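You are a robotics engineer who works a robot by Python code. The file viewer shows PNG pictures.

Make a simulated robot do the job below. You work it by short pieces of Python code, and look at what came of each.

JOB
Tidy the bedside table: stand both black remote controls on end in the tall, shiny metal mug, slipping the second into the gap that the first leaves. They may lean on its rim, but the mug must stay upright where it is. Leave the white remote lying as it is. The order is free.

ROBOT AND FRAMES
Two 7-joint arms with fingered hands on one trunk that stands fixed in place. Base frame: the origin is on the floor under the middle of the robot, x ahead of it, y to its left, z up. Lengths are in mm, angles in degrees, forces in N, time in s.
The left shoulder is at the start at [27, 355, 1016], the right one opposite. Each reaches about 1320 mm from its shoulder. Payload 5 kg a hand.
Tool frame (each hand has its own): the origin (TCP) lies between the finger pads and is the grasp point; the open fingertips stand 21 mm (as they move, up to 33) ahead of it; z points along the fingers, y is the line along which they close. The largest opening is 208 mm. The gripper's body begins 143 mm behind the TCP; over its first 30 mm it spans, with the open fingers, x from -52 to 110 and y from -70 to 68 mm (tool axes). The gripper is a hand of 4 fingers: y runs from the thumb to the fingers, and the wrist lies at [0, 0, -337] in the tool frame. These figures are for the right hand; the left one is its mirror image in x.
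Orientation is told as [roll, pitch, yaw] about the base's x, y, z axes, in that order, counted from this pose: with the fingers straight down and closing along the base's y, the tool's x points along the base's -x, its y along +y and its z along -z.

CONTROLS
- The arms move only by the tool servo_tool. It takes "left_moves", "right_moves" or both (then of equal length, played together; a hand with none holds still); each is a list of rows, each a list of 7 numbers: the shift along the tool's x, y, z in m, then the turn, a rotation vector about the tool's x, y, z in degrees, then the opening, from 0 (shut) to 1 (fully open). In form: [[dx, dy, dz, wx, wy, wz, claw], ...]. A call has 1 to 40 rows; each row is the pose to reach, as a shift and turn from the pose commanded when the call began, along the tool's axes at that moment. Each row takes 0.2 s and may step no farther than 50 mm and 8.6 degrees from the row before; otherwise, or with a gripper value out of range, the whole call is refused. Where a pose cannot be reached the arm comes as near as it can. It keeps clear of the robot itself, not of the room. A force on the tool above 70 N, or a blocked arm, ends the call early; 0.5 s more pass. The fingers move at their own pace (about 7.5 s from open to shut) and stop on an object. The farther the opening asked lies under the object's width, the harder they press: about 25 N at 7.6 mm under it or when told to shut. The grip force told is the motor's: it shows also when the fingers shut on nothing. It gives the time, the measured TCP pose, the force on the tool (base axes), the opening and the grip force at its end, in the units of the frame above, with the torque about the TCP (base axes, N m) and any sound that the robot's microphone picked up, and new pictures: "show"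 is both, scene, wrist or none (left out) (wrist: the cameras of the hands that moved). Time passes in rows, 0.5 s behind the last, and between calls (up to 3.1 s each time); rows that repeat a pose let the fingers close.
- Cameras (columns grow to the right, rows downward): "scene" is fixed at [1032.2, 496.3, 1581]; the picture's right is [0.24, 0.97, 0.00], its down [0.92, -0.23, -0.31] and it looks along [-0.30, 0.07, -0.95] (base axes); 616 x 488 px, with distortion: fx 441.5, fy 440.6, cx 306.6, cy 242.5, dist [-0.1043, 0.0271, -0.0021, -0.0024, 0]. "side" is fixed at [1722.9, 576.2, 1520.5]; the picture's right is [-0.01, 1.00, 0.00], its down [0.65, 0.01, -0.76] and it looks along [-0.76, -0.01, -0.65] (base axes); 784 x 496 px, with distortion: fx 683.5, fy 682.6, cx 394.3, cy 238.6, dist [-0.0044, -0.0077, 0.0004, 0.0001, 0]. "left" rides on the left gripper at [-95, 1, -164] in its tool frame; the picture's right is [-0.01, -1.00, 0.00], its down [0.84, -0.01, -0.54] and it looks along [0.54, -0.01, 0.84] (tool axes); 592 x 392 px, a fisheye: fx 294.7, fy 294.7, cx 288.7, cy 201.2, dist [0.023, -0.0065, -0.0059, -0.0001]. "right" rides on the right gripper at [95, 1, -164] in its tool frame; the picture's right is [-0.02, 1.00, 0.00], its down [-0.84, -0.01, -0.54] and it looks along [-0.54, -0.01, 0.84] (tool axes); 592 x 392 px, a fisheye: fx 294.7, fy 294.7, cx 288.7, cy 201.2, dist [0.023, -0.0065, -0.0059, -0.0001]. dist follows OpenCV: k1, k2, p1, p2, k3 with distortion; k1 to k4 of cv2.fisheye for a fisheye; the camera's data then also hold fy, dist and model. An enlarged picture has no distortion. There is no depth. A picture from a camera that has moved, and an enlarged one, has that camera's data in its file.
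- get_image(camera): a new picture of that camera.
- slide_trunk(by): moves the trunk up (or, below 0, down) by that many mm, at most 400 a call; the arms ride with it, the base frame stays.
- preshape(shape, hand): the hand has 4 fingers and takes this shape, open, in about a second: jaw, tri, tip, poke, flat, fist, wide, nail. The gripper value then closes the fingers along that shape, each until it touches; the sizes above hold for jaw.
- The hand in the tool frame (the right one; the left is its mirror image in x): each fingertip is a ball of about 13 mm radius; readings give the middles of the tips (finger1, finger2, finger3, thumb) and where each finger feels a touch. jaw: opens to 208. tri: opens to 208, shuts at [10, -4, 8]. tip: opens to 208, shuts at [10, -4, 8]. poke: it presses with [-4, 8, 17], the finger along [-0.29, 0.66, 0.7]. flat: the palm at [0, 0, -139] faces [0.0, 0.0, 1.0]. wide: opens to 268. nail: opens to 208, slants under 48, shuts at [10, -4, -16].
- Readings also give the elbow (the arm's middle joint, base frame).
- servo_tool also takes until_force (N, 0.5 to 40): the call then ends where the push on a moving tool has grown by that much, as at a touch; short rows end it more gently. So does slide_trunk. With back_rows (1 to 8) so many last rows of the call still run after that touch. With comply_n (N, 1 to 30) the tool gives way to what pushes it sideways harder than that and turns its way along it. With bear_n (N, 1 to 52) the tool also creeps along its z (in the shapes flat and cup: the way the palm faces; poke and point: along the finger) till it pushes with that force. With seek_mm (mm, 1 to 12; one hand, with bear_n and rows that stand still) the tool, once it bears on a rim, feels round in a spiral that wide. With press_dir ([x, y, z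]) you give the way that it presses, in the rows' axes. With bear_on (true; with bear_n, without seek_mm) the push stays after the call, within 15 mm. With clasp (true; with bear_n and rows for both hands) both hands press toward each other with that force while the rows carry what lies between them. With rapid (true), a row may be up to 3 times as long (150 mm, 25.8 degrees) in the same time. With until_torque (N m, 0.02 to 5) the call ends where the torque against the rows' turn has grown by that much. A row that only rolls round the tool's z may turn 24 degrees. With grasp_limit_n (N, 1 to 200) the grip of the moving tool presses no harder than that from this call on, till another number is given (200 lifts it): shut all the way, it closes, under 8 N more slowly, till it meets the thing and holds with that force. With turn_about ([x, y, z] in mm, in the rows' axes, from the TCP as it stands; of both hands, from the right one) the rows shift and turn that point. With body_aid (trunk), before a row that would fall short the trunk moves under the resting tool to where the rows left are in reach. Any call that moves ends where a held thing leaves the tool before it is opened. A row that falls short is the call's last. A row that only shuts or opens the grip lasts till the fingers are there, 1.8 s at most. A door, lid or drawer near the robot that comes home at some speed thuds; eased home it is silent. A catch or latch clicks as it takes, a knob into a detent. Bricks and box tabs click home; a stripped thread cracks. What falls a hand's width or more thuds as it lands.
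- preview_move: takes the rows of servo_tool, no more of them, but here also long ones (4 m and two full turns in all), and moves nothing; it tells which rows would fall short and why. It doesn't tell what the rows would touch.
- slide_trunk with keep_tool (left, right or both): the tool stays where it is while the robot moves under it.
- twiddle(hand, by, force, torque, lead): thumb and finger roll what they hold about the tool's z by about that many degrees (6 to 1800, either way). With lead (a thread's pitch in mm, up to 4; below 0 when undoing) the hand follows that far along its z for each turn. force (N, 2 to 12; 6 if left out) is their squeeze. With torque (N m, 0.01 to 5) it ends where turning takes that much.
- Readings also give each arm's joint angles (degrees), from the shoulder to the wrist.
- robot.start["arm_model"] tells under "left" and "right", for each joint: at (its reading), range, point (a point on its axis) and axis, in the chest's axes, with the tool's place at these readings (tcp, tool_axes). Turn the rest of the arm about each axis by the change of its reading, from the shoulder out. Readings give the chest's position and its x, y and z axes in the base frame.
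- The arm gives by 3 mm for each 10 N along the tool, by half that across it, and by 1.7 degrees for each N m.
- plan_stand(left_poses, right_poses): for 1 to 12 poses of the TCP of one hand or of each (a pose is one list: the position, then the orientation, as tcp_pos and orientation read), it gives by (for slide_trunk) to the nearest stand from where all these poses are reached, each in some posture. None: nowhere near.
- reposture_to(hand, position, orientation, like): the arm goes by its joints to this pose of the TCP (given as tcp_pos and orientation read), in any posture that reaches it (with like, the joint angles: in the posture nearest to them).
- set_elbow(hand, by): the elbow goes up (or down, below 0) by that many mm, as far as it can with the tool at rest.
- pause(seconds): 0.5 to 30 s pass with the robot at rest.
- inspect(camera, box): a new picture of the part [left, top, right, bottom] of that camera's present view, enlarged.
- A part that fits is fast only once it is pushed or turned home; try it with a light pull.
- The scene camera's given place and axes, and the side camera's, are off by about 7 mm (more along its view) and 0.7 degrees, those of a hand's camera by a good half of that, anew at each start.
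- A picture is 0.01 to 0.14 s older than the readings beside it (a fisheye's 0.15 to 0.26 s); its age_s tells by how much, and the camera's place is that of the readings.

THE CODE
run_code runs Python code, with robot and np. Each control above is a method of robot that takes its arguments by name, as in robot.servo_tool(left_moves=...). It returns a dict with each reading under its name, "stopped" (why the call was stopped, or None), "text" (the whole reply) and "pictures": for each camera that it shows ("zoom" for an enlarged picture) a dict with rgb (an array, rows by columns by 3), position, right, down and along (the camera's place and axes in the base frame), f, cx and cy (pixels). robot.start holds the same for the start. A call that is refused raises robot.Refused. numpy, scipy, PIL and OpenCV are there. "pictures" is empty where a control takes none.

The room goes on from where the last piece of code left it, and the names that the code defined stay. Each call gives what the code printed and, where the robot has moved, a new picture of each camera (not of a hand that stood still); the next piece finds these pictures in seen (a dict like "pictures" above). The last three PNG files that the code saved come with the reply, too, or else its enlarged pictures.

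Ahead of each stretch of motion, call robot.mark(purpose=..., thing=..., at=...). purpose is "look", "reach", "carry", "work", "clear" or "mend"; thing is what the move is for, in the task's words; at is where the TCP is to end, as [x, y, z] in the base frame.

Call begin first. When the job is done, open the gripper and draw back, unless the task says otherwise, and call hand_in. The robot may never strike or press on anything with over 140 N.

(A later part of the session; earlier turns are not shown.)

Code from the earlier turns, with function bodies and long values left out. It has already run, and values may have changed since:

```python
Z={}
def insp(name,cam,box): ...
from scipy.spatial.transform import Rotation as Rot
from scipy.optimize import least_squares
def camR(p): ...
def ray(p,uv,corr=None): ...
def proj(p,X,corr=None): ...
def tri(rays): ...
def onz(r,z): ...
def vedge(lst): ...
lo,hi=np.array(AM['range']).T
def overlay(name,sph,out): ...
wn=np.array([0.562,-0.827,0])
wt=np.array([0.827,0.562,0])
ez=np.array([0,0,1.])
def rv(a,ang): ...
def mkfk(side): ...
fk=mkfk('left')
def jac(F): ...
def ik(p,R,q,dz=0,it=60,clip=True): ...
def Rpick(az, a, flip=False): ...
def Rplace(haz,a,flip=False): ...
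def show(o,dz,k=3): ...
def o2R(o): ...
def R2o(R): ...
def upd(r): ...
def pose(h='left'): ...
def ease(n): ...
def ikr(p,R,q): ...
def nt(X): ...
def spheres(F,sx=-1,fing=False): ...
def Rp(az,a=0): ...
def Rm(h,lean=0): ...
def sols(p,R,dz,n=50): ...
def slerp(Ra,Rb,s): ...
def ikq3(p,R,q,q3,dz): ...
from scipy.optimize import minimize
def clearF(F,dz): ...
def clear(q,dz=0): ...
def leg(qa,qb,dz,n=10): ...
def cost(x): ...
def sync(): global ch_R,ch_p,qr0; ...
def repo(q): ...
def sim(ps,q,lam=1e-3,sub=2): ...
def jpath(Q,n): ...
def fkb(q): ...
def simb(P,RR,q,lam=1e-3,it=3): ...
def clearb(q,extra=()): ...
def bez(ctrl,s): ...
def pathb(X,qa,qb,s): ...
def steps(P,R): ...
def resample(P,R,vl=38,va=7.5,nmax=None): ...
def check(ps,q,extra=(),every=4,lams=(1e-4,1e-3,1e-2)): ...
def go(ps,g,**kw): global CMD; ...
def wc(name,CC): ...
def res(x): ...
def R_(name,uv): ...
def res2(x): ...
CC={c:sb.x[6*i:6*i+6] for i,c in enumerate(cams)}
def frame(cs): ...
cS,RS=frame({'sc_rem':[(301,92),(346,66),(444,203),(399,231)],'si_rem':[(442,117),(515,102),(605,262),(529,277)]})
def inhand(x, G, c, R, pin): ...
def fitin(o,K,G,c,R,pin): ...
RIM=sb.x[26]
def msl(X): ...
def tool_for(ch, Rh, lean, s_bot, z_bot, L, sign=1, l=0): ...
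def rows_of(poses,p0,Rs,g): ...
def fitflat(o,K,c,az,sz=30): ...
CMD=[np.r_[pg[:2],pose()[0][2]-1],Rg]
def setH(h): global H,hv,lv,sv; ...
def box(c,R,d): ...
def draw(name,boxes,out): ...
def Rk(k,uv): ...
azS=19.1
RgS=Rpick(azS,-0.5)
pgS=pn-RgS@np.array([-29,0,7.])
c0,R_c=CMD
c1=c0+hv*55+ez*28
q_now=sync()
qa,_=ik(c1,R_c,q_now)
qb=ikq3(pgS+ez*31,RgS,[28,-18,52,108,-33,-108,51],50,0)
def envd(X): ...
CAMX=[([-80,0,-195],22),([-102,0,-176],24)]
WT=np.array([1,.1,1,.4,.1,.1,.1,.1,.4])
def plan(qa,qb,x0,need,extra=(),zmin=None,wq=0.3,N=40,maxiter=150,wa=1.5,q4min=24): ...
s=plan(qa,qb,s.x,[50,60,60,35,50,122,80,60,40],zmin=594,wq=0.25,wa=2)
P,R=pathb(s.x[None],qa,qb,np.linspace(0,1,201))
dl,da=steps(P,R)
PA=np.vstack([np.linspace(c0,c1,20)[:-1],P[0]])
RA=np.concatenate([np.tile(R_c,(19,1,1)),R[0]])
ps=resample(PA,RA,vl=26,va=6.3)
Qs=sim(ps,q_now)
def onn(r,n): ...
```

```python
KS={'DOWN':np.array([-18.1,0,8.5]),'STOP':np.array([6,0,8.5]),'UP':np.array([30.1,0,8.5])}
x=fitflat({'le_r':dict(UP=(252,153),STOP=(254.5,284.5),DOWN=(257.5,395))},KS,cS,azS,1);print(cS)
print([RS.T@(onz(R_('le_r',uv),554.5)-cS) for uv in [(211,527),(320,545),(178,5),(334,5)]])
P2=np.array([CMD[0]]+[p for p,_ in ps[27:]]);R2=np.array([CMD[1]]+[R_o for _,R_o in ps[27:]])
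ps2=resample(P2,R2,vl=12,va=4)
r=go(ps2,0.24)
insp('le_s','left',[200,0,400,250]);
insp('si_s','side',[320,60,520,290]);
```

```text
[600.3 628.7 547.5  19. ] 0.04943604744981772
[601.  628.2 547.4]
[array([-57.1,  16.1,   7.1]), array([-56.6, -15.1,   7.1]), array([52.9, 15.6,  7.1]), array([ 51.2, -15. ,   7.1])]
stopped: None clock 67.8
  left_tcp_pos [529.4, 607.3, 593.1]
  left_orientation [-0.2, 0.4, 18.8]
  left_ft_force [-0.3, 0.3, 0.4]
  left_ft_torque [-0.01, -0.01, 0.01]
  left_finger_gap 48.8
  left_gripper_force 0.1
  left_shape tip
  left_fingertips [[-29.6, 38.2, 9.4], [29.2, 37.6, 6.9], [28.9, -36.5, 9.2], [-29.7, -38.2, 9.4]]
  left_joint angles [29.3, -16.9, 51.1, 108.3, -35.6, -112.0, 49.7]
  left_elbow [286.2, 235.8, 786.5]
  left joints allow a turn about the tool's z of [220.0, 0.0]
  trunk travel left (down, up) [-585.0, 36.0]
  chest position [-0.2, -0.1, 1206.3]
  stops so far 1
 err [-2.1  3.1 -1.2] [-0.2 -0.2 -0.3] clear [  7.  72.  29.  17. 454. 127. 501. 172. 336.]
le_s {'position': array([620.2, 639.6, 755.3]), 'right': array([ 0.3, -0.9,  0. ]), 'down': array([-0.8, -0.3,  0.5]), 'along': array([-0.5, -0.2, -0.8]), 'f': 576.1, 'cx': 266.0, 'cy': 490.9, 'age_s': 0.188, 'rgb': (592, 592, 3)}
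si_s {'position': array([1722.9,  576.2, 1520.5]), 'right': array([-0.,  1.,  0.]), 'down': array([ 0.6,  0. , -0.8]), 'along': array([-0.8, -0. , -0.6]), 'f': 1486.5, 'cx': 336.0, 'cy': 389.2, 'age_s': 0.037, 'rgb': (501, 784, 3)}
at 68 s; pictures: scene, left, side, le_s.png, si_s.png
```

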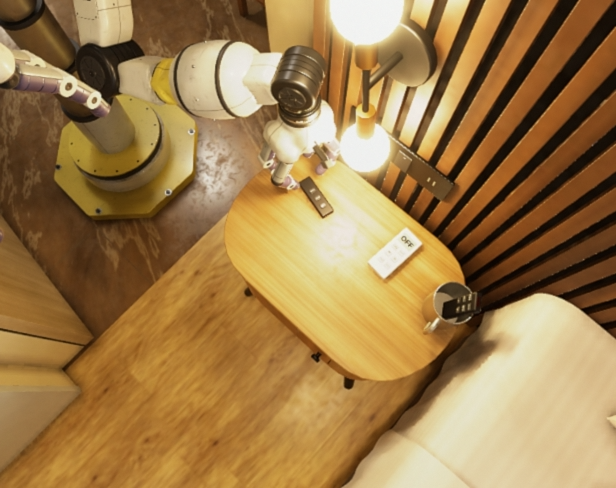

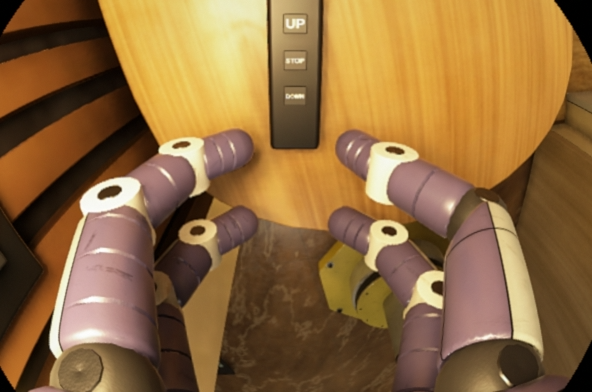

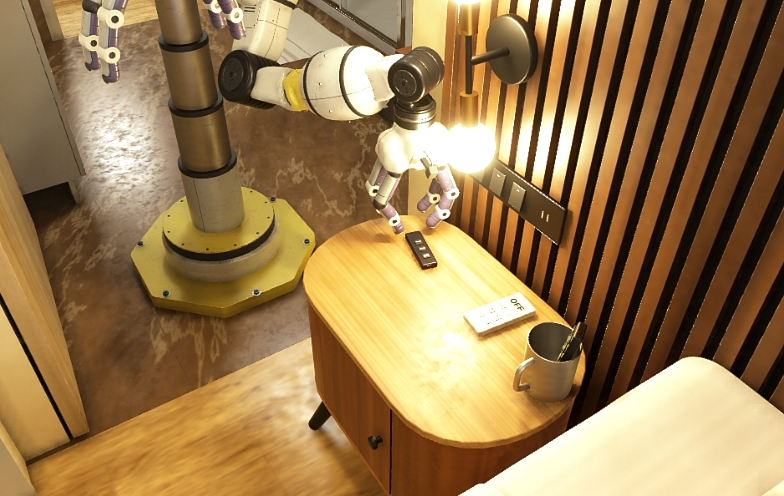

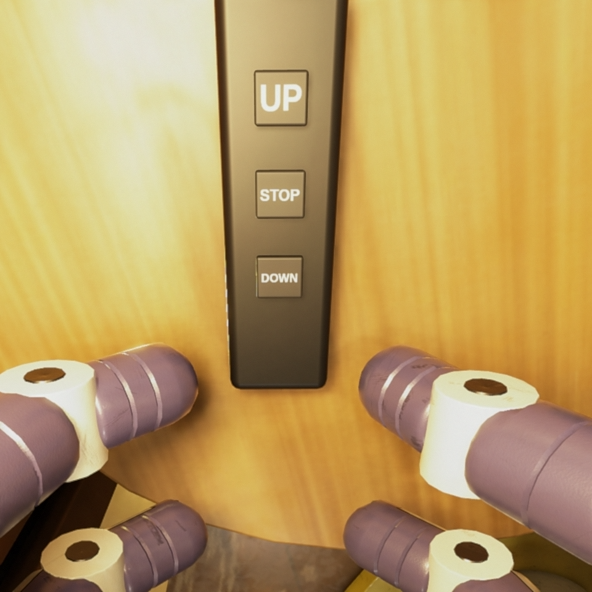

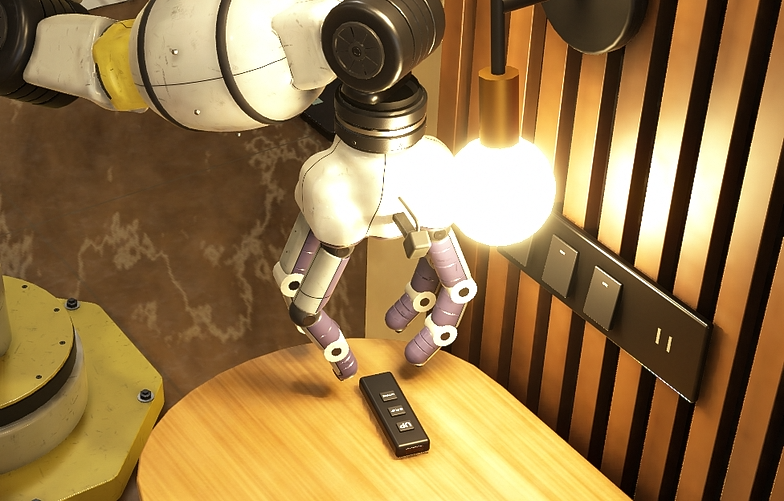

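```python
x=fitflat({'le_s':dict(UP=(281,98),STOP=(280,194.5),DOWN=(279.5,277))},KS,cS,azS,1)
p_,Rs_=pose();E=[Rs_.T@(onz(R_('le_s',uv),554)-p_) for uv in [(231,388),(327,388),(214,2),(347,2)]];print(E)
e=p_+Rs_@np.mean(E[:2],0);print(e,RS.T@(e-cS))
azS=x[3];RS=Rot.from_euler('z',azS,degrees=True).as_matrix();cS=np.r_[(e+RS[:,0]*55.6)[:2],547.4];print(cS,x)
KS={k:v+RS.T@(np.r_[x[:2],547.4]-cS) for k,v in KS.items()}
RgS=Rpick(azS,-0.7);pn=e+RS[:,0]*11;pn[2]=556;pgS=pn-RgS@np.array([-29,0,7.]);print(pgS,CMD[0])
c0,R_c=CMD
r=go([(c0+(np.r_[pgS[:2],566.5]-c0)*s,slerp(R_c,RgS,s)) for s in ease(5)],0.24)
if r['stopped'] is None:
    r=go([tuple(CMD)]*4,0.24,bear_n=4);CMD=[np.r_[pgS[:2],pose()[0][2]],RgS]
insp('le_t','left',[200,0,400,250]);
```

```text
[599.4 629.9 547.4  19. ] 0.03954167753309731
[array([-16.3,  16.1,  38.9]), array([-16.3, -19. ,  39.1]), array([-125. ,   17. ,   38.2]), array([-125. ,  -18.1,   38.3])]
[545.1 611.  554. ] [-58.4   2.    6.6]
[597.7 629.1 547.4] [599.4 629.9 547.4  19. ]
[528.2 605.2 563.4] [531.5 604.2 594.3]
stopped: None clock 69.2
  left_tcp_pos [527.6, 608.0, 564.7]
  left_orientation [-0.1, 0.4, 18.8]
  left_ft_force [-0.1, -1.0, 0.0]
  left_ft_torque [0.01, 0.03, -0.04]
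  left_finger_gap 48.8
  left_gripper_force 0.1
  left_shape tip
  left_fingertips [[-29.6, 38.2, 9.4], [29.2, 37.6, 6.9], [28.9, -36.5, 9.2], [-29.7, -38.2, 9.4]]
  left_joint angles [28.1, -17.3, 52.1, 106.7, -34.5, -109.2, 50.4]
  left_elbow [274.3, 231.3, 779.9]
  left joints allow a turn about the tool's z of [230.0, 0.0]
  trunk travel left (down, up) [-585.0, 36.0]
  chest position [-0.1, -0.0, 1206.3]
  stops so far 1
 err [-0.6  2.8 -1.8] [ 0.  -0.3 -0.2] clear [  4.  69.  46. -11. 451. 123. 503. 187. 330.]
stopped: None clock 70.1
  left_tcp_pos [527.5, 607.8, 564.0]
  left_orientation [0.1, 0.4, 18.8]
  left_ft_force [-1.5, -0.2, 2.9]
  left_mean force [-0.45, -0.17, 1.87]
  left_ft_torque [0.06, -0.09, 0.02]
  left_finger_gap 49.2
  left_gripper_force 0.1
  left_shape tip
  left_fingertips [[-28.7, 38.0, 7.7], [29.2, 37.6, 6.9], [28.9, -36.5, 9.2], [-29.7, -38.2, 9.4]]
  left_touch [[-34.3, 35.4, 23.2], None, None, [-36.3, -42.0, 22.8]]
  left_joint angles [27.5, -17.0, 51.4, 106.6, -33.8, -109.1, 51.1]
  left_elbow [270.3, 234.5, 779.5]
  left joints allow a turn about the tool's z of [230.0, 0.0]
  trunk travel left (down, up) [-585.0, 36.0]
  chest position [-0.2, -0.1, 1206.1]
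  stops so far 1
 err [-0.7  2.6 -2.5] [ 0.2 -0.3 -0.2] clear [  5.  70.  46. -12. 450. 123. 507. 189. 330.]
le_t {'position': array([617.8, 639.3, 726.9]), 'right': array([ 0.3, -0.9, -0. ]), 'down': array([-0.8, -0.3,  0.5]), 'along': array([-0.5, -0.2, -0.8]), 'f': 576.1, 'cx': 266.0, 'cy': 490.9, 'age_s': 0.17, 'rgb': (592, 592, 3)}
at 70 s; pictures: scene, left, side, le_t.png
```

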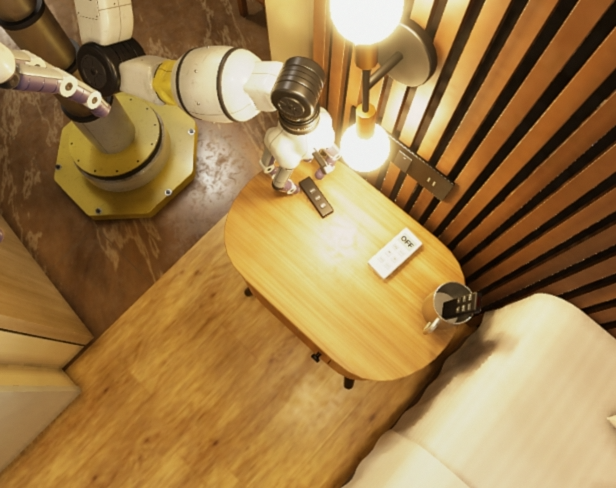

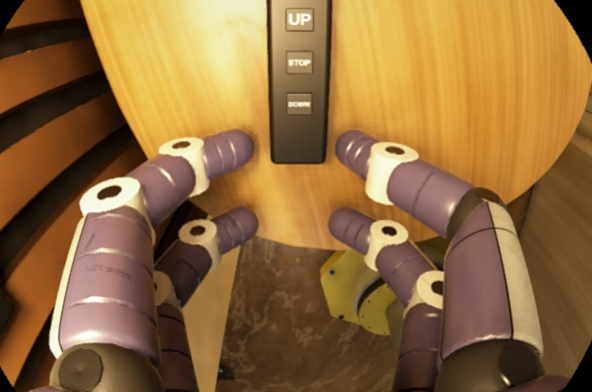

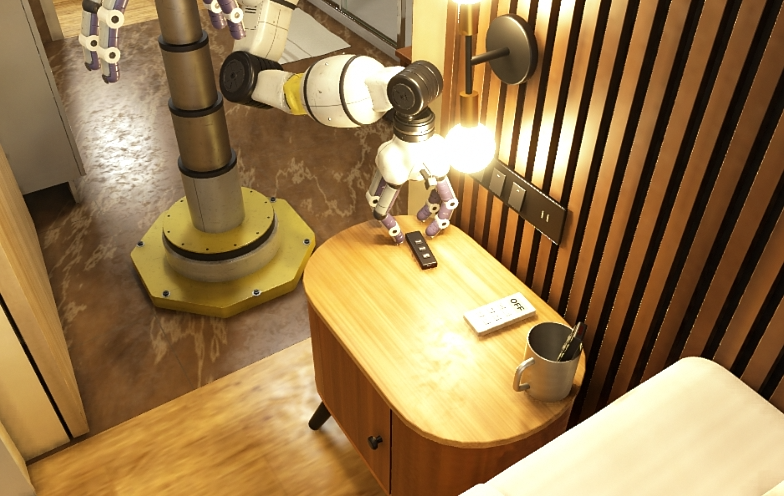

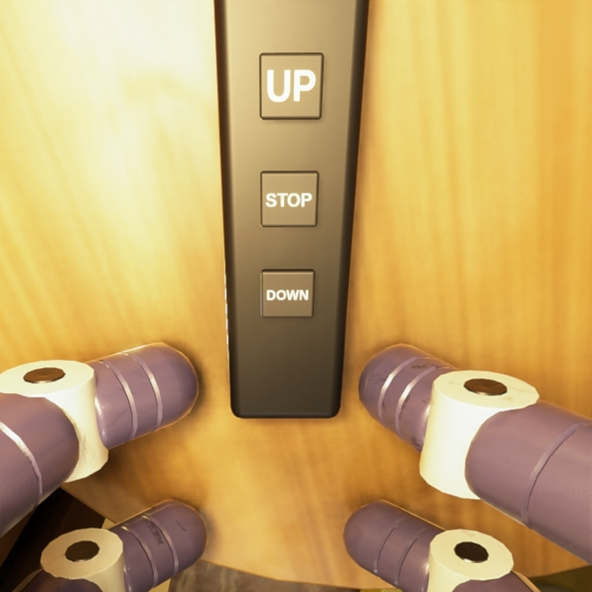

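```python
c0,R_c=CMD;c1=c0-R_c[:,1]*2.0
r=go([(c1,R_c)]*3,[0.24,0,0],bear_n=4);CMD=[np.r_[c1[:2],pose()[0][2]],RgS]
GR=pose()
insp('le_u','left',[200,0,400,250]);
insp('si_u','side',[380,205,460,280]);
```

```text
stopped: None clock 72.9
  left_tcp_pos [528.6, 604.8, 562.2]
  left_orientation [-0.2, 0.3, 18.8]
  left_ft_force [1.4, -0.7, 2.5]
  left_mean force [0.28, -1.28, 2.59]
  left_ft_torque [-0.04, -0.14, -0.04]
  left_finger_gap 21.6
  left_gripper_force 24.5
  left_shape tip
  left_fingertips [[-29.1, 27.8, 7.0], [28.6, 9.8, 6.6], [29.8, -8.2, 6.6], [-29.2, -26.9, 8.8]]
  left_touch [[-29.5, 19.4, 7.9], None, None, [-30.6, -18.1, 9.3]]
  left_joint angles [27.5, -17.2, 51.5, 106.6, -33.6, -109.1, 51.0]
  left_elbow [270.9, 236.8, 776.3]
  left joints allow a turn about the tool's z of [230.0, 0.0]
  trunk travel left (down, up) [-585.0, 36.0]
  chest position [-0.2, -0.1, 1206.1]
  stops so far 1
 err [-0.2  1.5 -1.8] [-0.1 -0.4 -0.2] clear [  7.  72.  47. -14. 451. 122. 505. 189. 330.]
le_u {'position': array([619.1, 637.1, 725.1]), 'right': array([ 0.3, -0.9,  0. ]), 'down': array([-0.8, -0.3,  0.5]), 'along': array([-0.5, -0.2, -0.8]), 'f': 576.1, 'cx': 266.0, 'cy': 490.9, 'age_s': 0.169, 'rgb': (592, 592, 3)}
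si_u {'position': array([1722.9,  576.2, 1520.5]), 'right': array([-0.,  1.,  0.]), 'down': array([ 0.6,  0. , -0.8]), 'along': array([-0.8, -0. , -0.6]), 'f': 4562.1, 'cx': 220.3, 'cy': 224.6, 'age_s': 0.018, 'rgb': (501, 784, 3)}
at 73 s; pictures: scene, left, side, le_u.png, si_u.png
```

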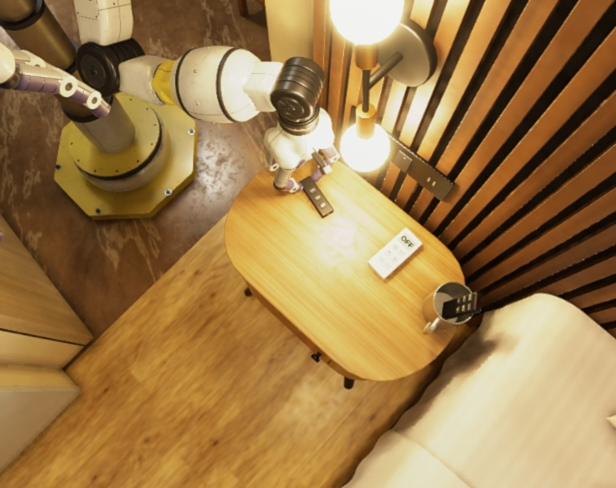

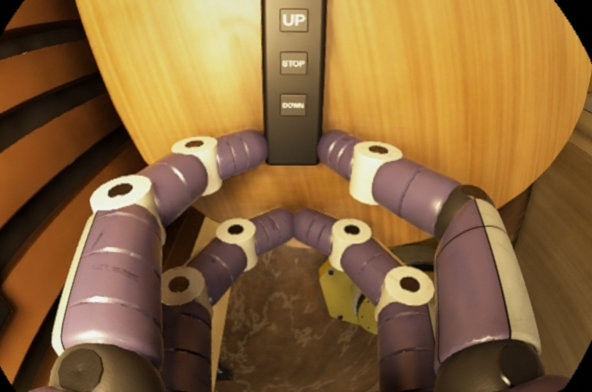

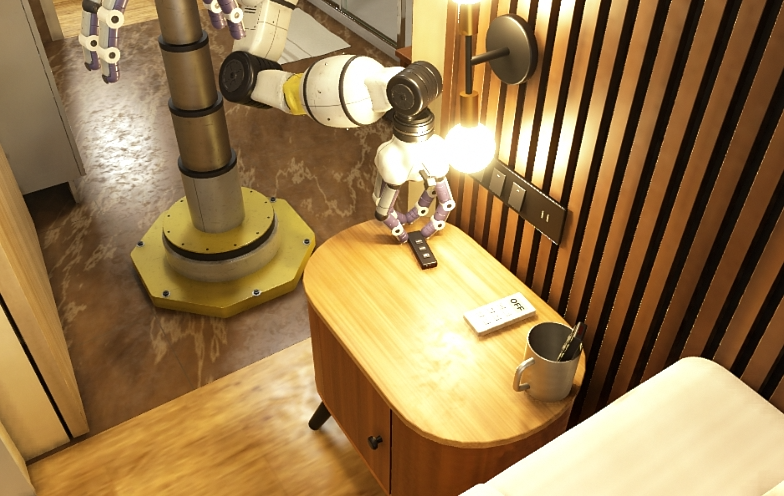

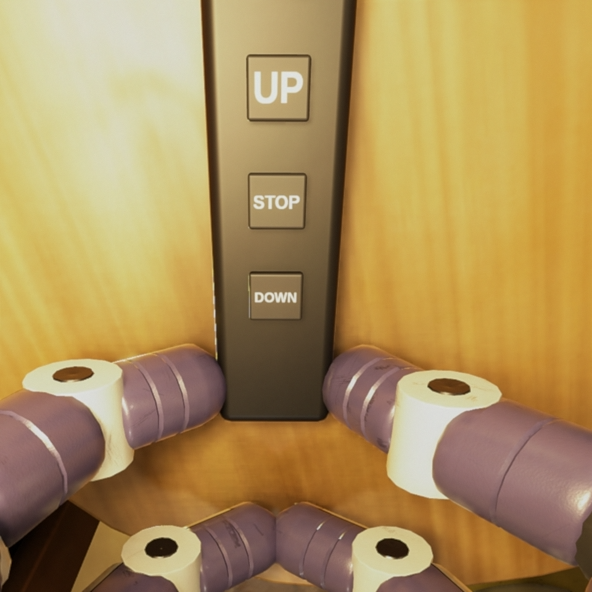

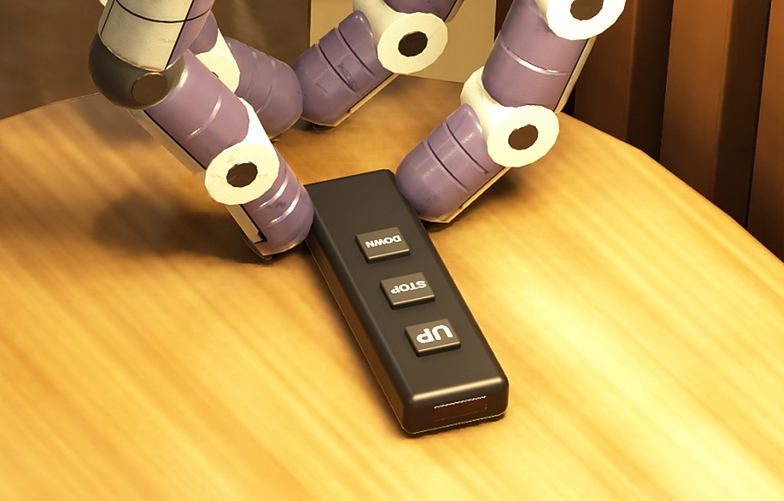

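```python
robot.mark(purpose='carry',thing='small black remote control',at=[929,803,691])
c0,R_c=CMD
r=go([(c0+(ez*24+wn*3)*s,R_c) for s in ease(5)],0.0)
insp('le_v','left',[200,0,400,250]);
insp('si_v','side',[380,195,460,280]);
```

```text
stopped: None clock 74.2
  left_tcp_pos [527.4, 602.8, 584.9]
  left_orientation [-0.1, 0.6, 18.8]
  left_ft_force [-0.1, -0.2, -1.2]
  left_ft_torque [-0.06, 0.0, 0.0]
  left_finger_gap 21.5
  left_gripper_force 25.4
  left_shape tip
  left_fingertips [[-29.1, 27.8, 7.0], [28.6, 9.8, 6.6], [29.8, -8.2, 6.6], [-29.2, -26.9, 8.8]]
  left_touch [[-29.0, 19.0, 6.8], None, None, [-28.8, -17.2, 7.7]]
  left_joint angles [28.4, -17.1, 50.5, 108.2, -35.1, -111.6, 50.5]
  left_elbow [276.5, 235.0, 782.0]
  left joints allow a turn about the tool's z of [230.0, 0.0]
  trunk travel left (down, up) [-585.0, 36.0]
  chest position [0.0, 0.1, 1206.1]
  stops so far 1
 err [-3.1  2.  -1.3] [-0.1 -0.1 -0.2] clear [  9.  74.  37.  10. 455. 124. 502. 175. 337.]
le_v {'position': array([619. , 634.2, 747.3]), 'right': array([ 0.3, -0.9,  0. ]), 'down': array([-0.8, -0.3,  0.5]), 'along': array([-0.5, -0.2, -0.8]), 'f': 576.1, 'cx': 266.0, 'cy': 490.9, 'age_s': 0.169, 'rgb': (592, 592, 3)}
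si_v {'position': array([1722.9,  576.2, 1520.5]), 'right': array([-0.,  1.,  0.]), 'down': array([ 0.6,  0. , -0.8]), 'along': array([-0.8, -0. , -0.6]), 'f': 4023.7, 'cx': 240.6, 'cy': 257.2, 'age_s': 0.018, 'rgb': (501, 784, 3)}
at 74 s; pictures: scene, left, side, le_v.png, si_v.png
```

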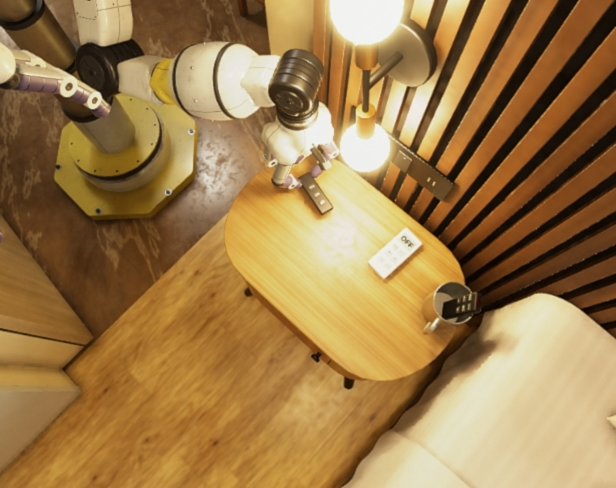

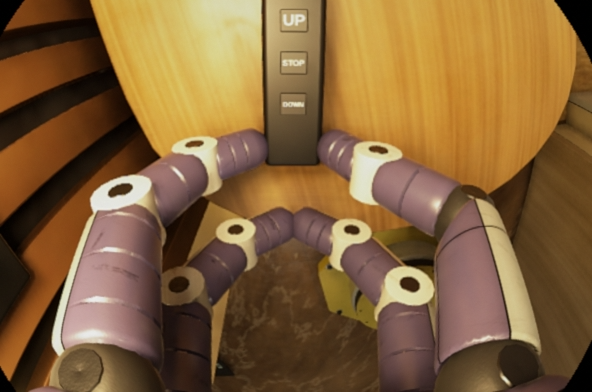

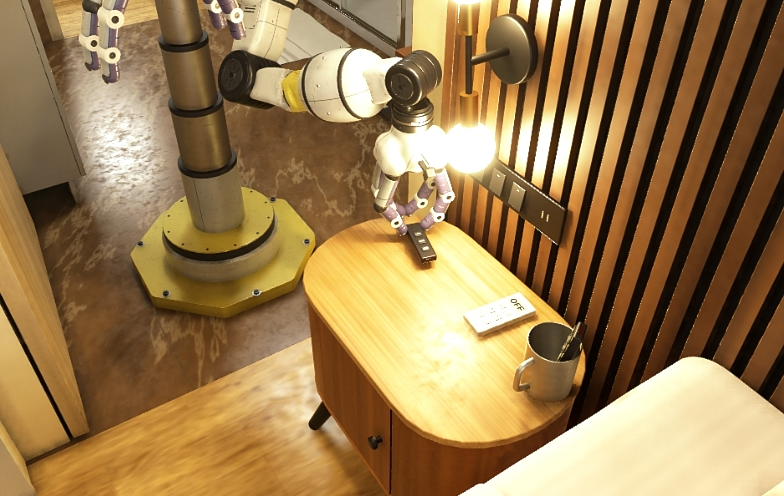

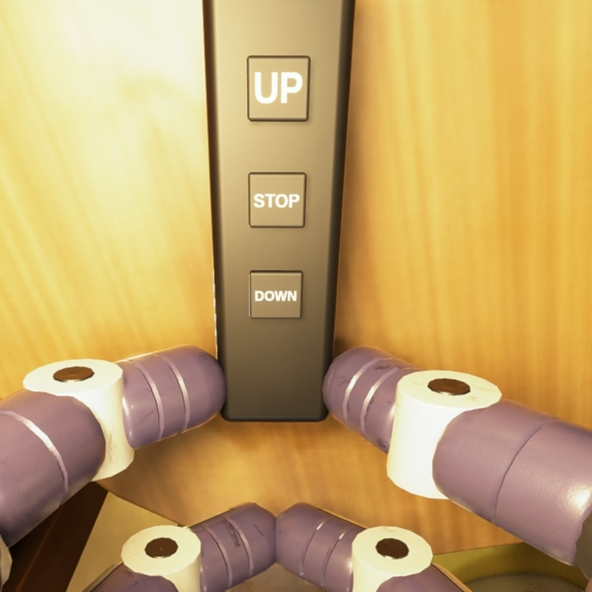

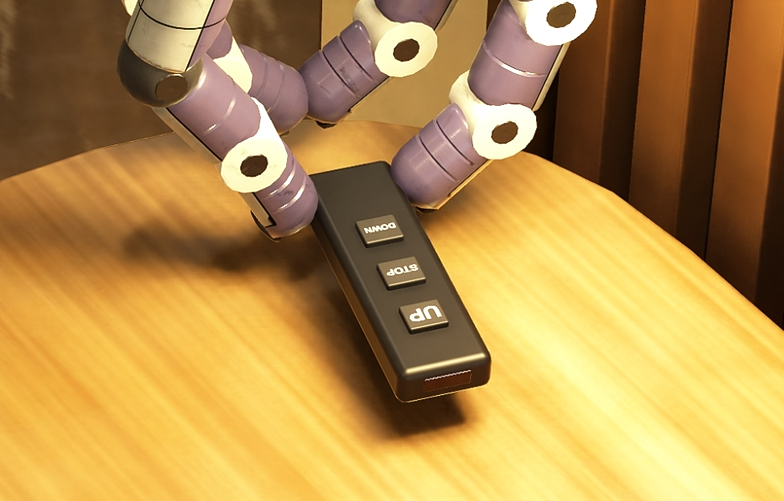

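```python
np.set_printoptions(precision=1)
PIN=np.array([-29,0.5,7.7])
ch,Rh=fitin({'le_v':dict(UP=(278.5,88),STOP=(277,200),DOWN=(276,295)),'si_v':dict(UP=(424,314),STOP=(401,270),DOWN=(379,228))},KS,GR,cS,RS,PIN);print(ch,Rh*100)
print('TV bottom inner edge',[msl(onz(R_('sc_p',uv),550.5)) for uv in [(238,224),(230,300)]])
print('TV IR window',msl(tri([R_('sc_p',(429,224)),R_('si_p',(498,148))])[0]))
hd=tri([R_('sc_p',(140,385)),R_('si_p',(240,305))]);print('handle',msl(hd[0]),hd[1],msl(tri([R_('sc_p',(213,318)),R_('si_p',(300,274))])[0]))
np.set_printoptions(precision=0)
ph,Rhv=tool_for(ch,Rh,-9,-14,RIM+20,111,-1);pf,_=tool_for(ch,Rh,-9,-14,565,111,-1);print(ph,pf,msl(pf+Rhv@PIN),pf+Rhv@[-112,0,-180])
qa,_=ik(*CMD,sync());qb=ikq3(ph,Rhv,[40,2,25,40,-125,-50,20],18,0);print(qb,ik(pf,Rhv,qb))
ex=[(ch+Rh[:,0]*k,19) for k in(42,10,-20)]
qm=Qs[22]
s=plan(qa,qb,[qm,(qm+qb)/2,qb*.8+qm*.2],[50,60,60,30,50,120,80,60,24],extra=ex,wq=0.1,wa=2,q4min=30)
P,R=pathb(s.x[None],qa,qb,np.linspace(0,1,201));dl,da=steps(P,R);print(s.fun,dl.sum(),da.sum())
ps=resample(P[0],R[0],vl=22,va=5.2);check(ps,qa,ex+CAMX,every=2,lams=(1e-3,))
print(np.array([p+R_o@(ch+Rh[:,0]*55.6) for p,R_o in ps])[::2].T)
print(robot.preview_move(left_moves=rows_of(ps[:39]+[(pf,Rhv)],*CMD,0))['text'])
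```

```text
fit [ 0.4 -0.9  0.1 -0.   3.1  0.5] 0.6513723348356791
[-72.5  -0.5  16.9] [[-99.9  -0.6  -4.8]
 [ -0.6 100.   -0.4]
 [  4.8  -0.4 -99.9]]
TV bottom inner edge [array([  2. ,  18.6, 550.5]), array([  2.5, -16. , 550.5])]
TV IR window [ 35.8   0.4 692.5]
handle [-44.1 -70.5 628.1] [np.float64(6.437718651541338), np.float64(6.437718651541663)] [-23.4 -40.1 627.6]
[929. 803. 792.] [929. 803. 690.] [-37.  -1. 662.] [857. 652. 559.]
[  33.    1.   18.   57. -108.  -49.    7.] (array([  37.,    5.,   13.,   37., -113.,  -56.,   25.]), True)
1020.1800386023893 518.3708278766521 162.46946624428122
0 [533. 601. 587.] [  29.  -17.   49.  108.  -37. -111.   52.] [ 15.  80.  32.  -3. 433. 124. 499. 166. 307.]
2 [544. 601. 594.] [  28.  -18.   43.  105.  -45. -109.   55.] [ 33.  98.  33.  -1. 424. 120. 495. 139. 299.]
4 [557. 601. 605.] [  27.  -18.   37.  101.  -53. -107.   58.] [ 55. 120.  41.   6. 414. 117. 493. 117. 288.]
6 [570. 602. 617.] [  26.  -18.   31.   96.  -61. -105.   61.] [ 79. 144.  60.  15. 403. 116. 494. 107. 278.]
8 [584. 602. 630.] [  25.  -17.   25.   92.  -68. -104.   63.] [ 90. 155.  56.  22. 392. 117. 477. 109. 267.]
10 [599. 603. 643.] [  25.  -16.   20.   86.  -74. -103.   65.] [103. 168.  53.  30. 381. 120. 453. 121. 256.]
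12 [615. 605. 655.] [  25.  -14.   16.   81.  -80. -103.   65.] [117. 182.  58.  37. 369. 125. 435. 138. 245.]
14 [632. 607. 666.] [  25.  -12.   12.   75.  -85. -102.   64.] [132. 195.  63.  33. 356. 132. 424. 159. 234.]
16 [650. 611. 675.] [  25.  -10.    8.   69.  -89. -102.   62.] [147. 190.  66.  30. 342. 138. 420. 182. 221.]
18 [671. 617. 683.] [  26.   -8.    6.   63.  -93. -101.   59.] [151. 185.  60.  30. 326. 144. 422. 203. 206.]
20 [695. 628. 691.] [  28.   -6.    3.   57.  -96. -100.   55.] [150. 179.  61.  34. 306. 150. 431. 219. 187.]
22 [725. 645. 703.] [ 29.  -4.   1.  52. -98. -98.  50.] [148. 168.  71.  35. 280. 156. 446. 228. 160.]
24 [759. 667. 719.] [  31.   -1.    0.   49. -100.  -94.   43.] [147. 159.  69.  34. 248. 163. 464. 228. 128.]
26 [791. 688. 739.] [  33.    0.   -1.   48. -100.  -90.   37.] [146. 151.  64.  44. 216. 168. 482. 222.  96.]
28 [823. 710. 759.] [ 34.   2.  -1.  48. -99. -86.  32.] [144. 143.  66.  59. 184. 173. 500. 214.  65.]
30 [855. 733. 779.] [ 34.   4.  -1.  50. -98. -80.  25.] [141. 135.  60.  76. 153. 178. 522. 208.  39.]
32 [886. 758. 794.] [ 34.   6.  -1.  52. -96. -73.  18.] [137. 125.  73.  92. 122. 184. 548. 206.  25.]
34 [917. 788. 798.] [ 33.   9.  -0.  55. -92. -64.  10.] [116. 107.  95. 100.  91. 190. 583. 214.  21.]
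36 [929. 803. 792.] [ 32.  10.   0.  57. -89. -59.   5.] [106.  95.  90.  98.  77. 193. 604. 224.  14.]
lam 0.001 end [ 32.  10.   0.  57. -89. -59.   5.] min [ 15.  80.  32.  -3.  77. 116. 420. 107.  14.] maxstep 4.93309700528998
[[654. 663. 675. 687. 700. 715. 729. 744. 758. 772. 787. 805. 828. 851. 874. 898. 920. 939. 943.]
 [642. 643. 644. 645. 645. 644. 643. 643. 646. 652. 664. 683. 705. 726. 747. 768. 791. 818. 833.]
 [565. 567. 573. 582. 592. 601. 608. 612. 612. 610. 608. 608. 616. 630. 646. 662. 673. 674. 667.]]
every row is in reach
left fingertips at the last pose, as now bent (base frame): [[958.0, 800.0, 662.0], [939.0, 802.0, 719.0], [922.0, 811.0, 719.0], [910.0, 825.0, 662.0]]
at 74 s; pictures: scene, side
```

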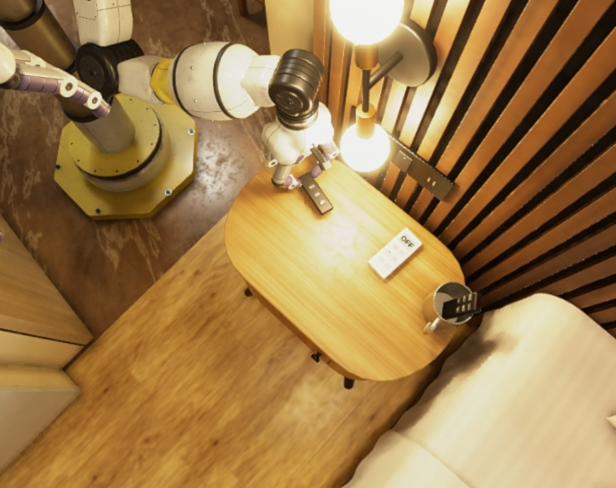

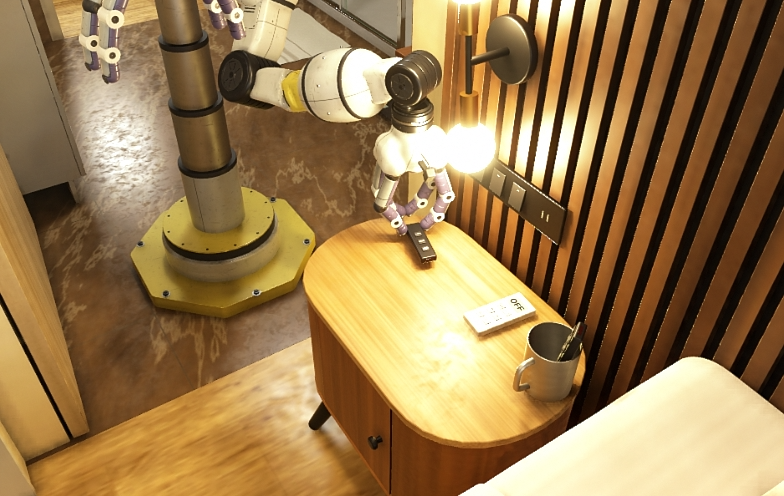

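```python
for p in (ph,pf):
    q=ikq3(p,Rhv,qb,-18,0);c=clearb(q[None])[0];print(q,c);assert c[:3].min()>25
np.set_printoptions(precision=1)
ps=resample(P[0],R[0],vl=25,va=6)
robot.mark(purpose='carry',thing='small black remote control',at=pf.round().tolist())
r=go(ps,0.0)
insp('le_w','left',[200,0,400,250])
Z['si_w']=robot.inspect(camera='side',box=[480,255,640,415])['pictures']['zoom']
Z['sc_w']=robot.inspect(camera='scene',box=[400,260,510,350])['pictures']['zoom']
p_,Rs_=pose();B=box(p_+Rs_@ch,Rs_@Rh,[111.2,34,15]);print(np.array([msl(b) for b in B]))
draw('si_w',[B],'o1.png');draw('sc_w',[B],'o2.png')
```

```text
[ 33.  19. -18.  57. -72. -68.   7.] [ 45.  50.  69. 105. 118. 212. 630. 235.  97.]
[ 37.  15. -18.  37. -82. -66.  23.] [ 72.  87. 107.   2.  71. 204. 617. 255.   0.]
stopped: None clock 81.3
  left_tcp_pos [929.5, 801.5, 793.6]
  left_orientation [176.3, 83.8, 60.1]
  left_ft_force [-0.7, 0.2, -0.8]
  left_ft_torque [-0.05, -0.02, -0.07]
  left_finger_gap 21.5
  left_gripper_force 25.2
  left_shape tip
  left_fingertips [[-29.1, 27.8, 7.0], [28.6, 9.8, 6.6], [29.8, -8.2, 6.6], [-29.2, -26.9, 8.8]]
  left_touch [[-29.2, 19.0, 6.5], None, None, [-28.5, -16.4, 8.0]]
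  left_joint angles [31.8, 12.1, -3.1, 56.8, -86.1, -60.3, 5.6]
  left_elbow [311.2, 460.3, 799.0]
  left joints allow a turn about the tool's z of [180.0, -160.0]
  trunk travel left (down, up) [-585.0, 36.0]
  chest position [-0.3, -1.7, 1207.8]
  stops so far 1
 err [ 0.7 -1.1  1.1] [-0.1 -0.  -0.4] clear [ 96.  87.  89. 105. 120. 195. 609. 228.  98.]
le_w {'position': array([864. , 663. , 680.9]), 'right': array([-0.9,  0.4, -0. ]), 'down': array([-0.3, -0.6,  0.8]), 'along': array([0.3, 0.7, 0.6]), 'f': 576.1, 'cx': 266.0, 'cy': 490.9, 'age_s': 0.182, 'rgb': (592, 592, 3)}
[[-24.6  15.7 779.4]
 [-39.4  15.8 777.1]
 [-24.8 -18.3 779.5]
 [-39.6 -18.2 777.1]
 [ -7.3  15.5 669.6]
 [-22.1  15.6 667.2]
 [ -7.5 -18.5 669.6]
 [-22.3 -18.4 667.3]]
at 81 s; pictures: scene, left, side, le_w.png, o1.png, o2.png
```

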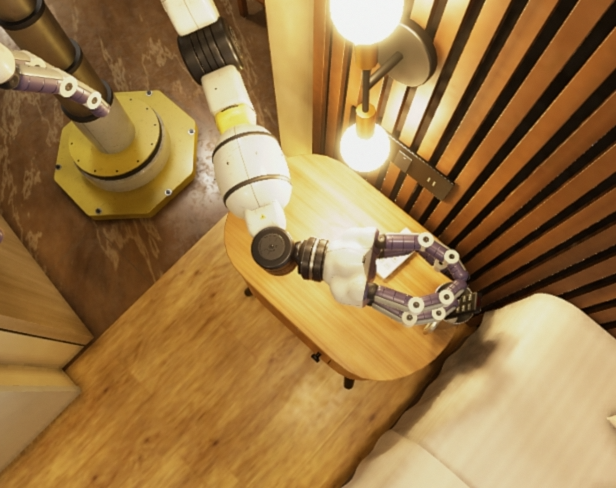

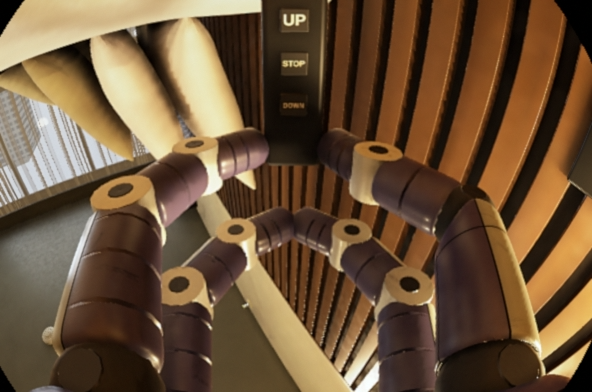

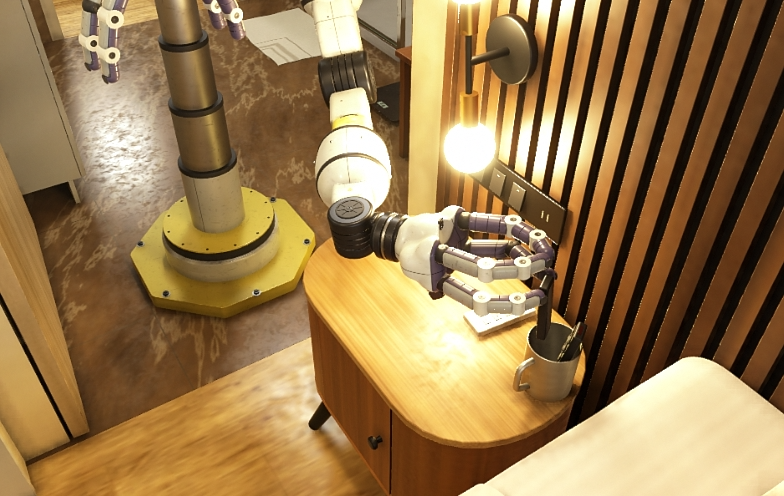

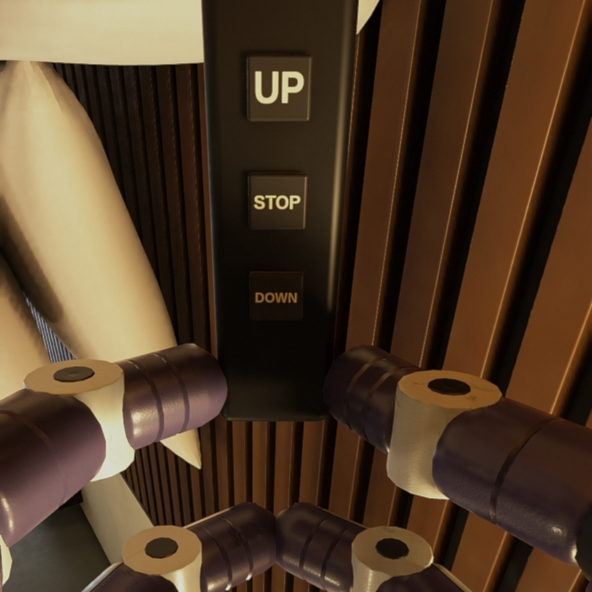

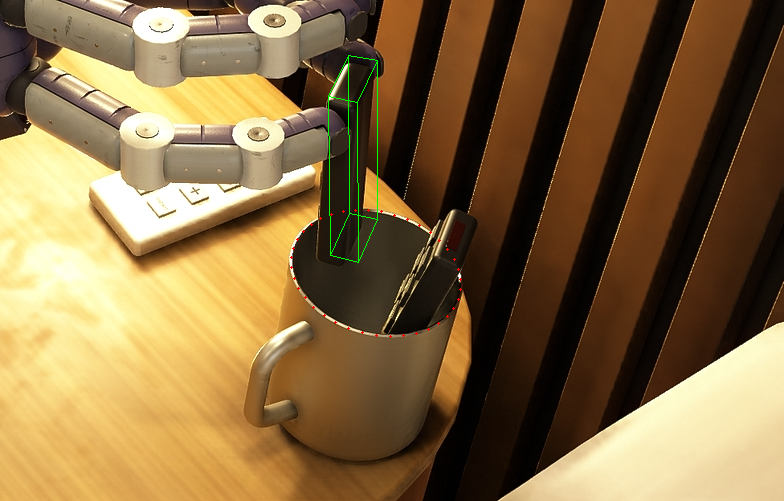

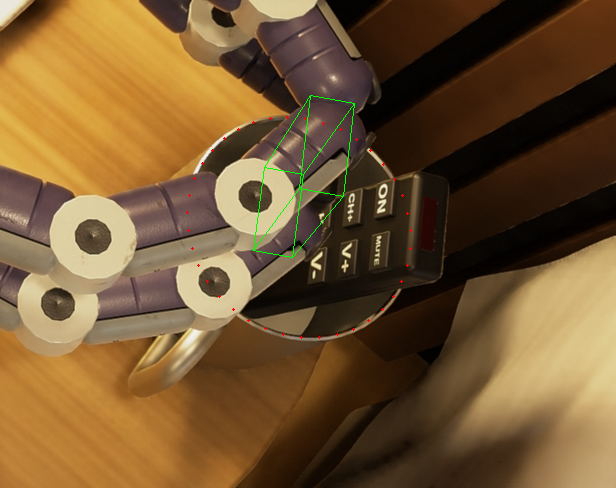

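```python
for z in (1025,1035,1045): print(z,[o2R([0,0,0]).T@(onz(R_('sc_door',uv),z)-[902.9,354.8,856.2]) for uv in [(353,473),(376,469)]])
for x_ in (110,115,120):
    o,d=R_('si_hand',(345,235));X=o+d*(903+x_-o[0])/d[0];o,d=R_('si_hand',(343,212));X2=o+d*(903+x_-o[0])/d[0];print(x_,X-[903,355,856],X2-[903,355,856])
insp('si_x','side',[515,265,575,350]);
insp('si_cam','side',[415,270,465,310]);
insp('ri_x','right',[320,230,420,330]);
```

```text
1025 [array([-111. ,  -12.1, -168.8]), array([-112.2,    3.7, -168.8])]
1035 [array([-111.3,   -9.2, -178.8]), array([-112.5,    6.3, -178.8])]
1045 [array([-111.7,   -6.3, -188.8]), array([-112.8,    8.9, -188.8])]
110 [110.    2.1 172.4] [110.    3.2 184.9]
115 [115.    3.7 175.8] [115.    4.8 188.3]
120 [120.    5.2 179.3] [120.    6.3 191.7]
si_x {'position': array([1722.9,  576.2, 1520.5]), 'right': array([-0.,  1.,  0.]), 'down': array([ 0.6,  0. , -0.8]), 'along': array([-0.8, -0. , -0.6]), 'f': 4027.7, 'cx': -496.4, 'cy': -156.0, 'age_s': 0.031, 'rgb': (501, 784, 3)}
si_cam {'position': array([1722.9,  576.2, 1520.5]), 'right': array([-0.,  1.,  0.]), 'down': array([ 0.6,  0. , -0.8]), 'along': array([-0.8, -0. , -0.6]), 'f': 8560.9, 'cx': -180.1, 'cy': -394.3, 'age_s': 0.031, 'rgb': (501, 784, 3)}
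ri_x {'position': array([ 587.3,  127.6, 1207.7]), 'right': array([-0.7,  0.7,  0. ]), 'down': array([0.6, 0.6, 0.5]), 'along': array([ 0.4,  0.4, -0.8]), 'f': 1472.3, 'cx': -157.4, 'cy': -144.2, 'age_s': 0.224, 'rgb': (592, 592, 3)}
at 81 s; pictures: si_x.png, si_cam.png, ri_x.png
```

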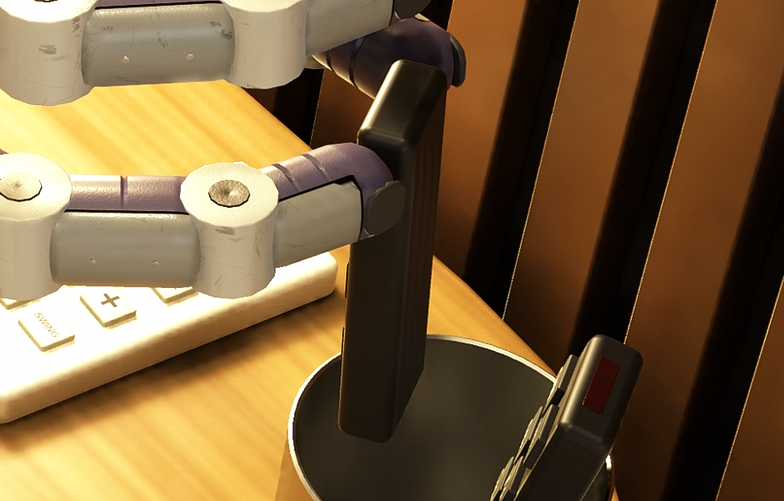

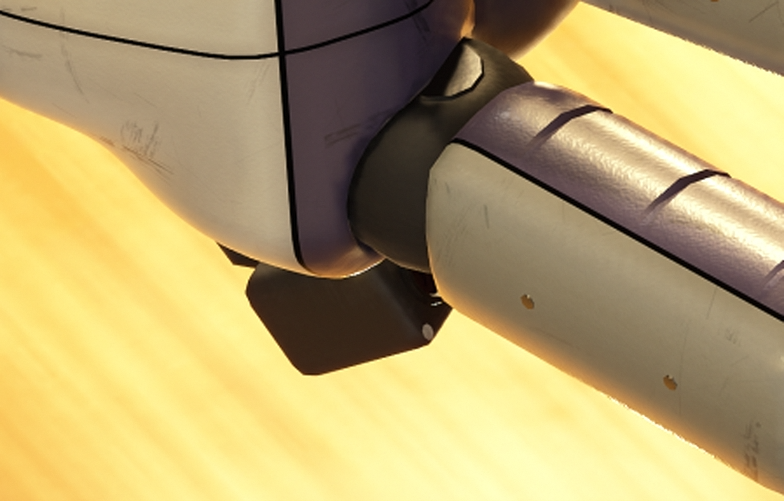

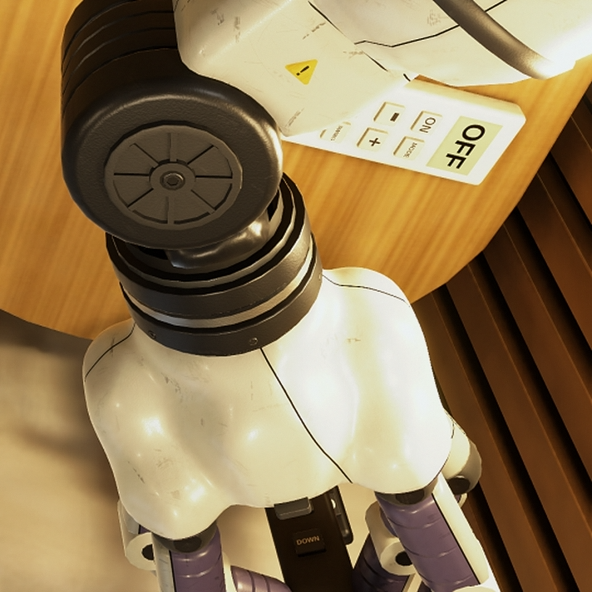

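```python
p_,Rs_=pose();D=np.array([111.2,34,15])/2
def adj(x):
    M=Rot.from_rotvec(np.radians([0,x[0],0])).as_matrix();return PIN+M@(ch-PIN)+[x[1],0,x[2]],M@Rh
pts_=[((338,434),[1,-1,1]),((390,444),[1,-1,-1]),((357,141),[-1,-1,1]),((411,149),[-1,-1,-1])]
def f(x):
    c,R_o=adj(x);r=[]
    for uv,k in pts_: r+=list(proj(Z['si_x'],p_+Rs_@(c+R_o@(D*k)),wc('si_x',CC))[0]-uv)
    return r
s=least_squares(f,np.zeros(3));print(s.x,s.fun);ch2,Rh2=adj(s.x)
print(np.array([msl(b) for b in box(p_+Rs_@ch2,Rs_@Rh2,2*D)]))
pf,Rf=tool_for(ch2,Rh2,-9,-13.5,565,111.2,-1);pf=pf+ez*(663-(pf+Rf@PIN)[2])
print(np.array([msl(b) for b in box(pf+Rf@ch2,Rf@Rh2,2*D)]));print('pinch',msl(pf+Rf@PIN),'cam',pf+Rf@[-113,0,-176],'pitch',np.degrees(np.arcsin(Rf[2,2])))
print('knuckles',[msl(pf+Rf@[-29-16,y,-14]) for y in(-53,53)])
c0,R_c=CMD;p1=pf+ez*6
ps=[(c0+np.r_[(p1-c0)[:2]*min(1,s_*2.5),(p1-c0)[2]*s_],slerp(R_c,Rf,min(1,s_*2.5))) for s_ in ease(12)]
np.set_printoptions(precision=0);check(ps+[(pf,Rf)],sync(),every=3,lams=(1e-3,));np.set_printoptions(precision=1)
X,rr=spheres(fk(sim(ps+[(pf,Rf)],sync())[-1]));print((envd(X)[3]-rr).round())
```

```text
[ -3.  -39.7 -11. ] [ 3.3 -8.6  0.9 -4.6 -1.   3.2 -2.4  8.5]
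[[-30.5  15.5 738.1]
 [-45.5  15.6 736.5]
 [-30.8 -18.5 738.1]
 [-45.7 -18.4 736.5]
 [-18.9  15.3 627.5]
 [-33.8  15.4 625.9]
 [-19.2 -18.7 627.5]
 [-34.1 -18.6 626. ]]
[[-23.5  17.  635.9]
 [-38.3  17.  633.5]
 [-23.5 -17.  635.9]
 [-38.3 -17.  633.5]
 [ -6.1  17.  526. ]
 [-20.9  17.  523.7]
 [ -6.1 -17.  526. ]
 [-20.9 -17.  523.7]]
pinch [-31.5  -0.6 663. ] cam [863.1 665.4 550.7] pitch 9.188268099612051
knuckles [array([-50.6,  52.8, 643.4]), array([-50.2, -53.2, 644.1])]
0 [929. 803. 791.] [ 32.  12.  -3.  56. -86. -60.   6.] [ 95.  87.  90. 102. 117. 195. 610. 230.  95.]
3 [930. 805. 768.] [ 33.  13.  -5.  50. -90. -62.  13.] [ 90.  88.  98.  74.  99. 197. 612. 246.  73.]
6 [930. 806. 733.] [ 35.  13.  -8.  41. -93. -63.  21.] [ 87.  94. 105.  37.  77. 197. 612. 259.  38.]
9 [930. 806. 704.] [ 38.  12.  -9.  34. -95. -64.  27.] [ 90. 103. 112.   8.  68. 197. 610. 244.  10.]
12 [930. 806. 690.] [ 39.  12. -10.  29. -95. -65.  30.] [ 92. 105. 115.  -6.  66. 197. 608. 233.  -1.]
lam 0.001 end [ 39.  12. -10.  29. -95. -65.  30.] min [ 87.  87.  90.  -6.  66. 195. 608. 230.  -1.] maxstep 3.3153150962891136
[578. 480. 358. 256. 257. 196. 148. 101.  65.  64.  15.  46.  43.  43.  43.  -6.  81.  80. 138. 137.]
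at 81 s; pictures: none, as the robot has not moved
```

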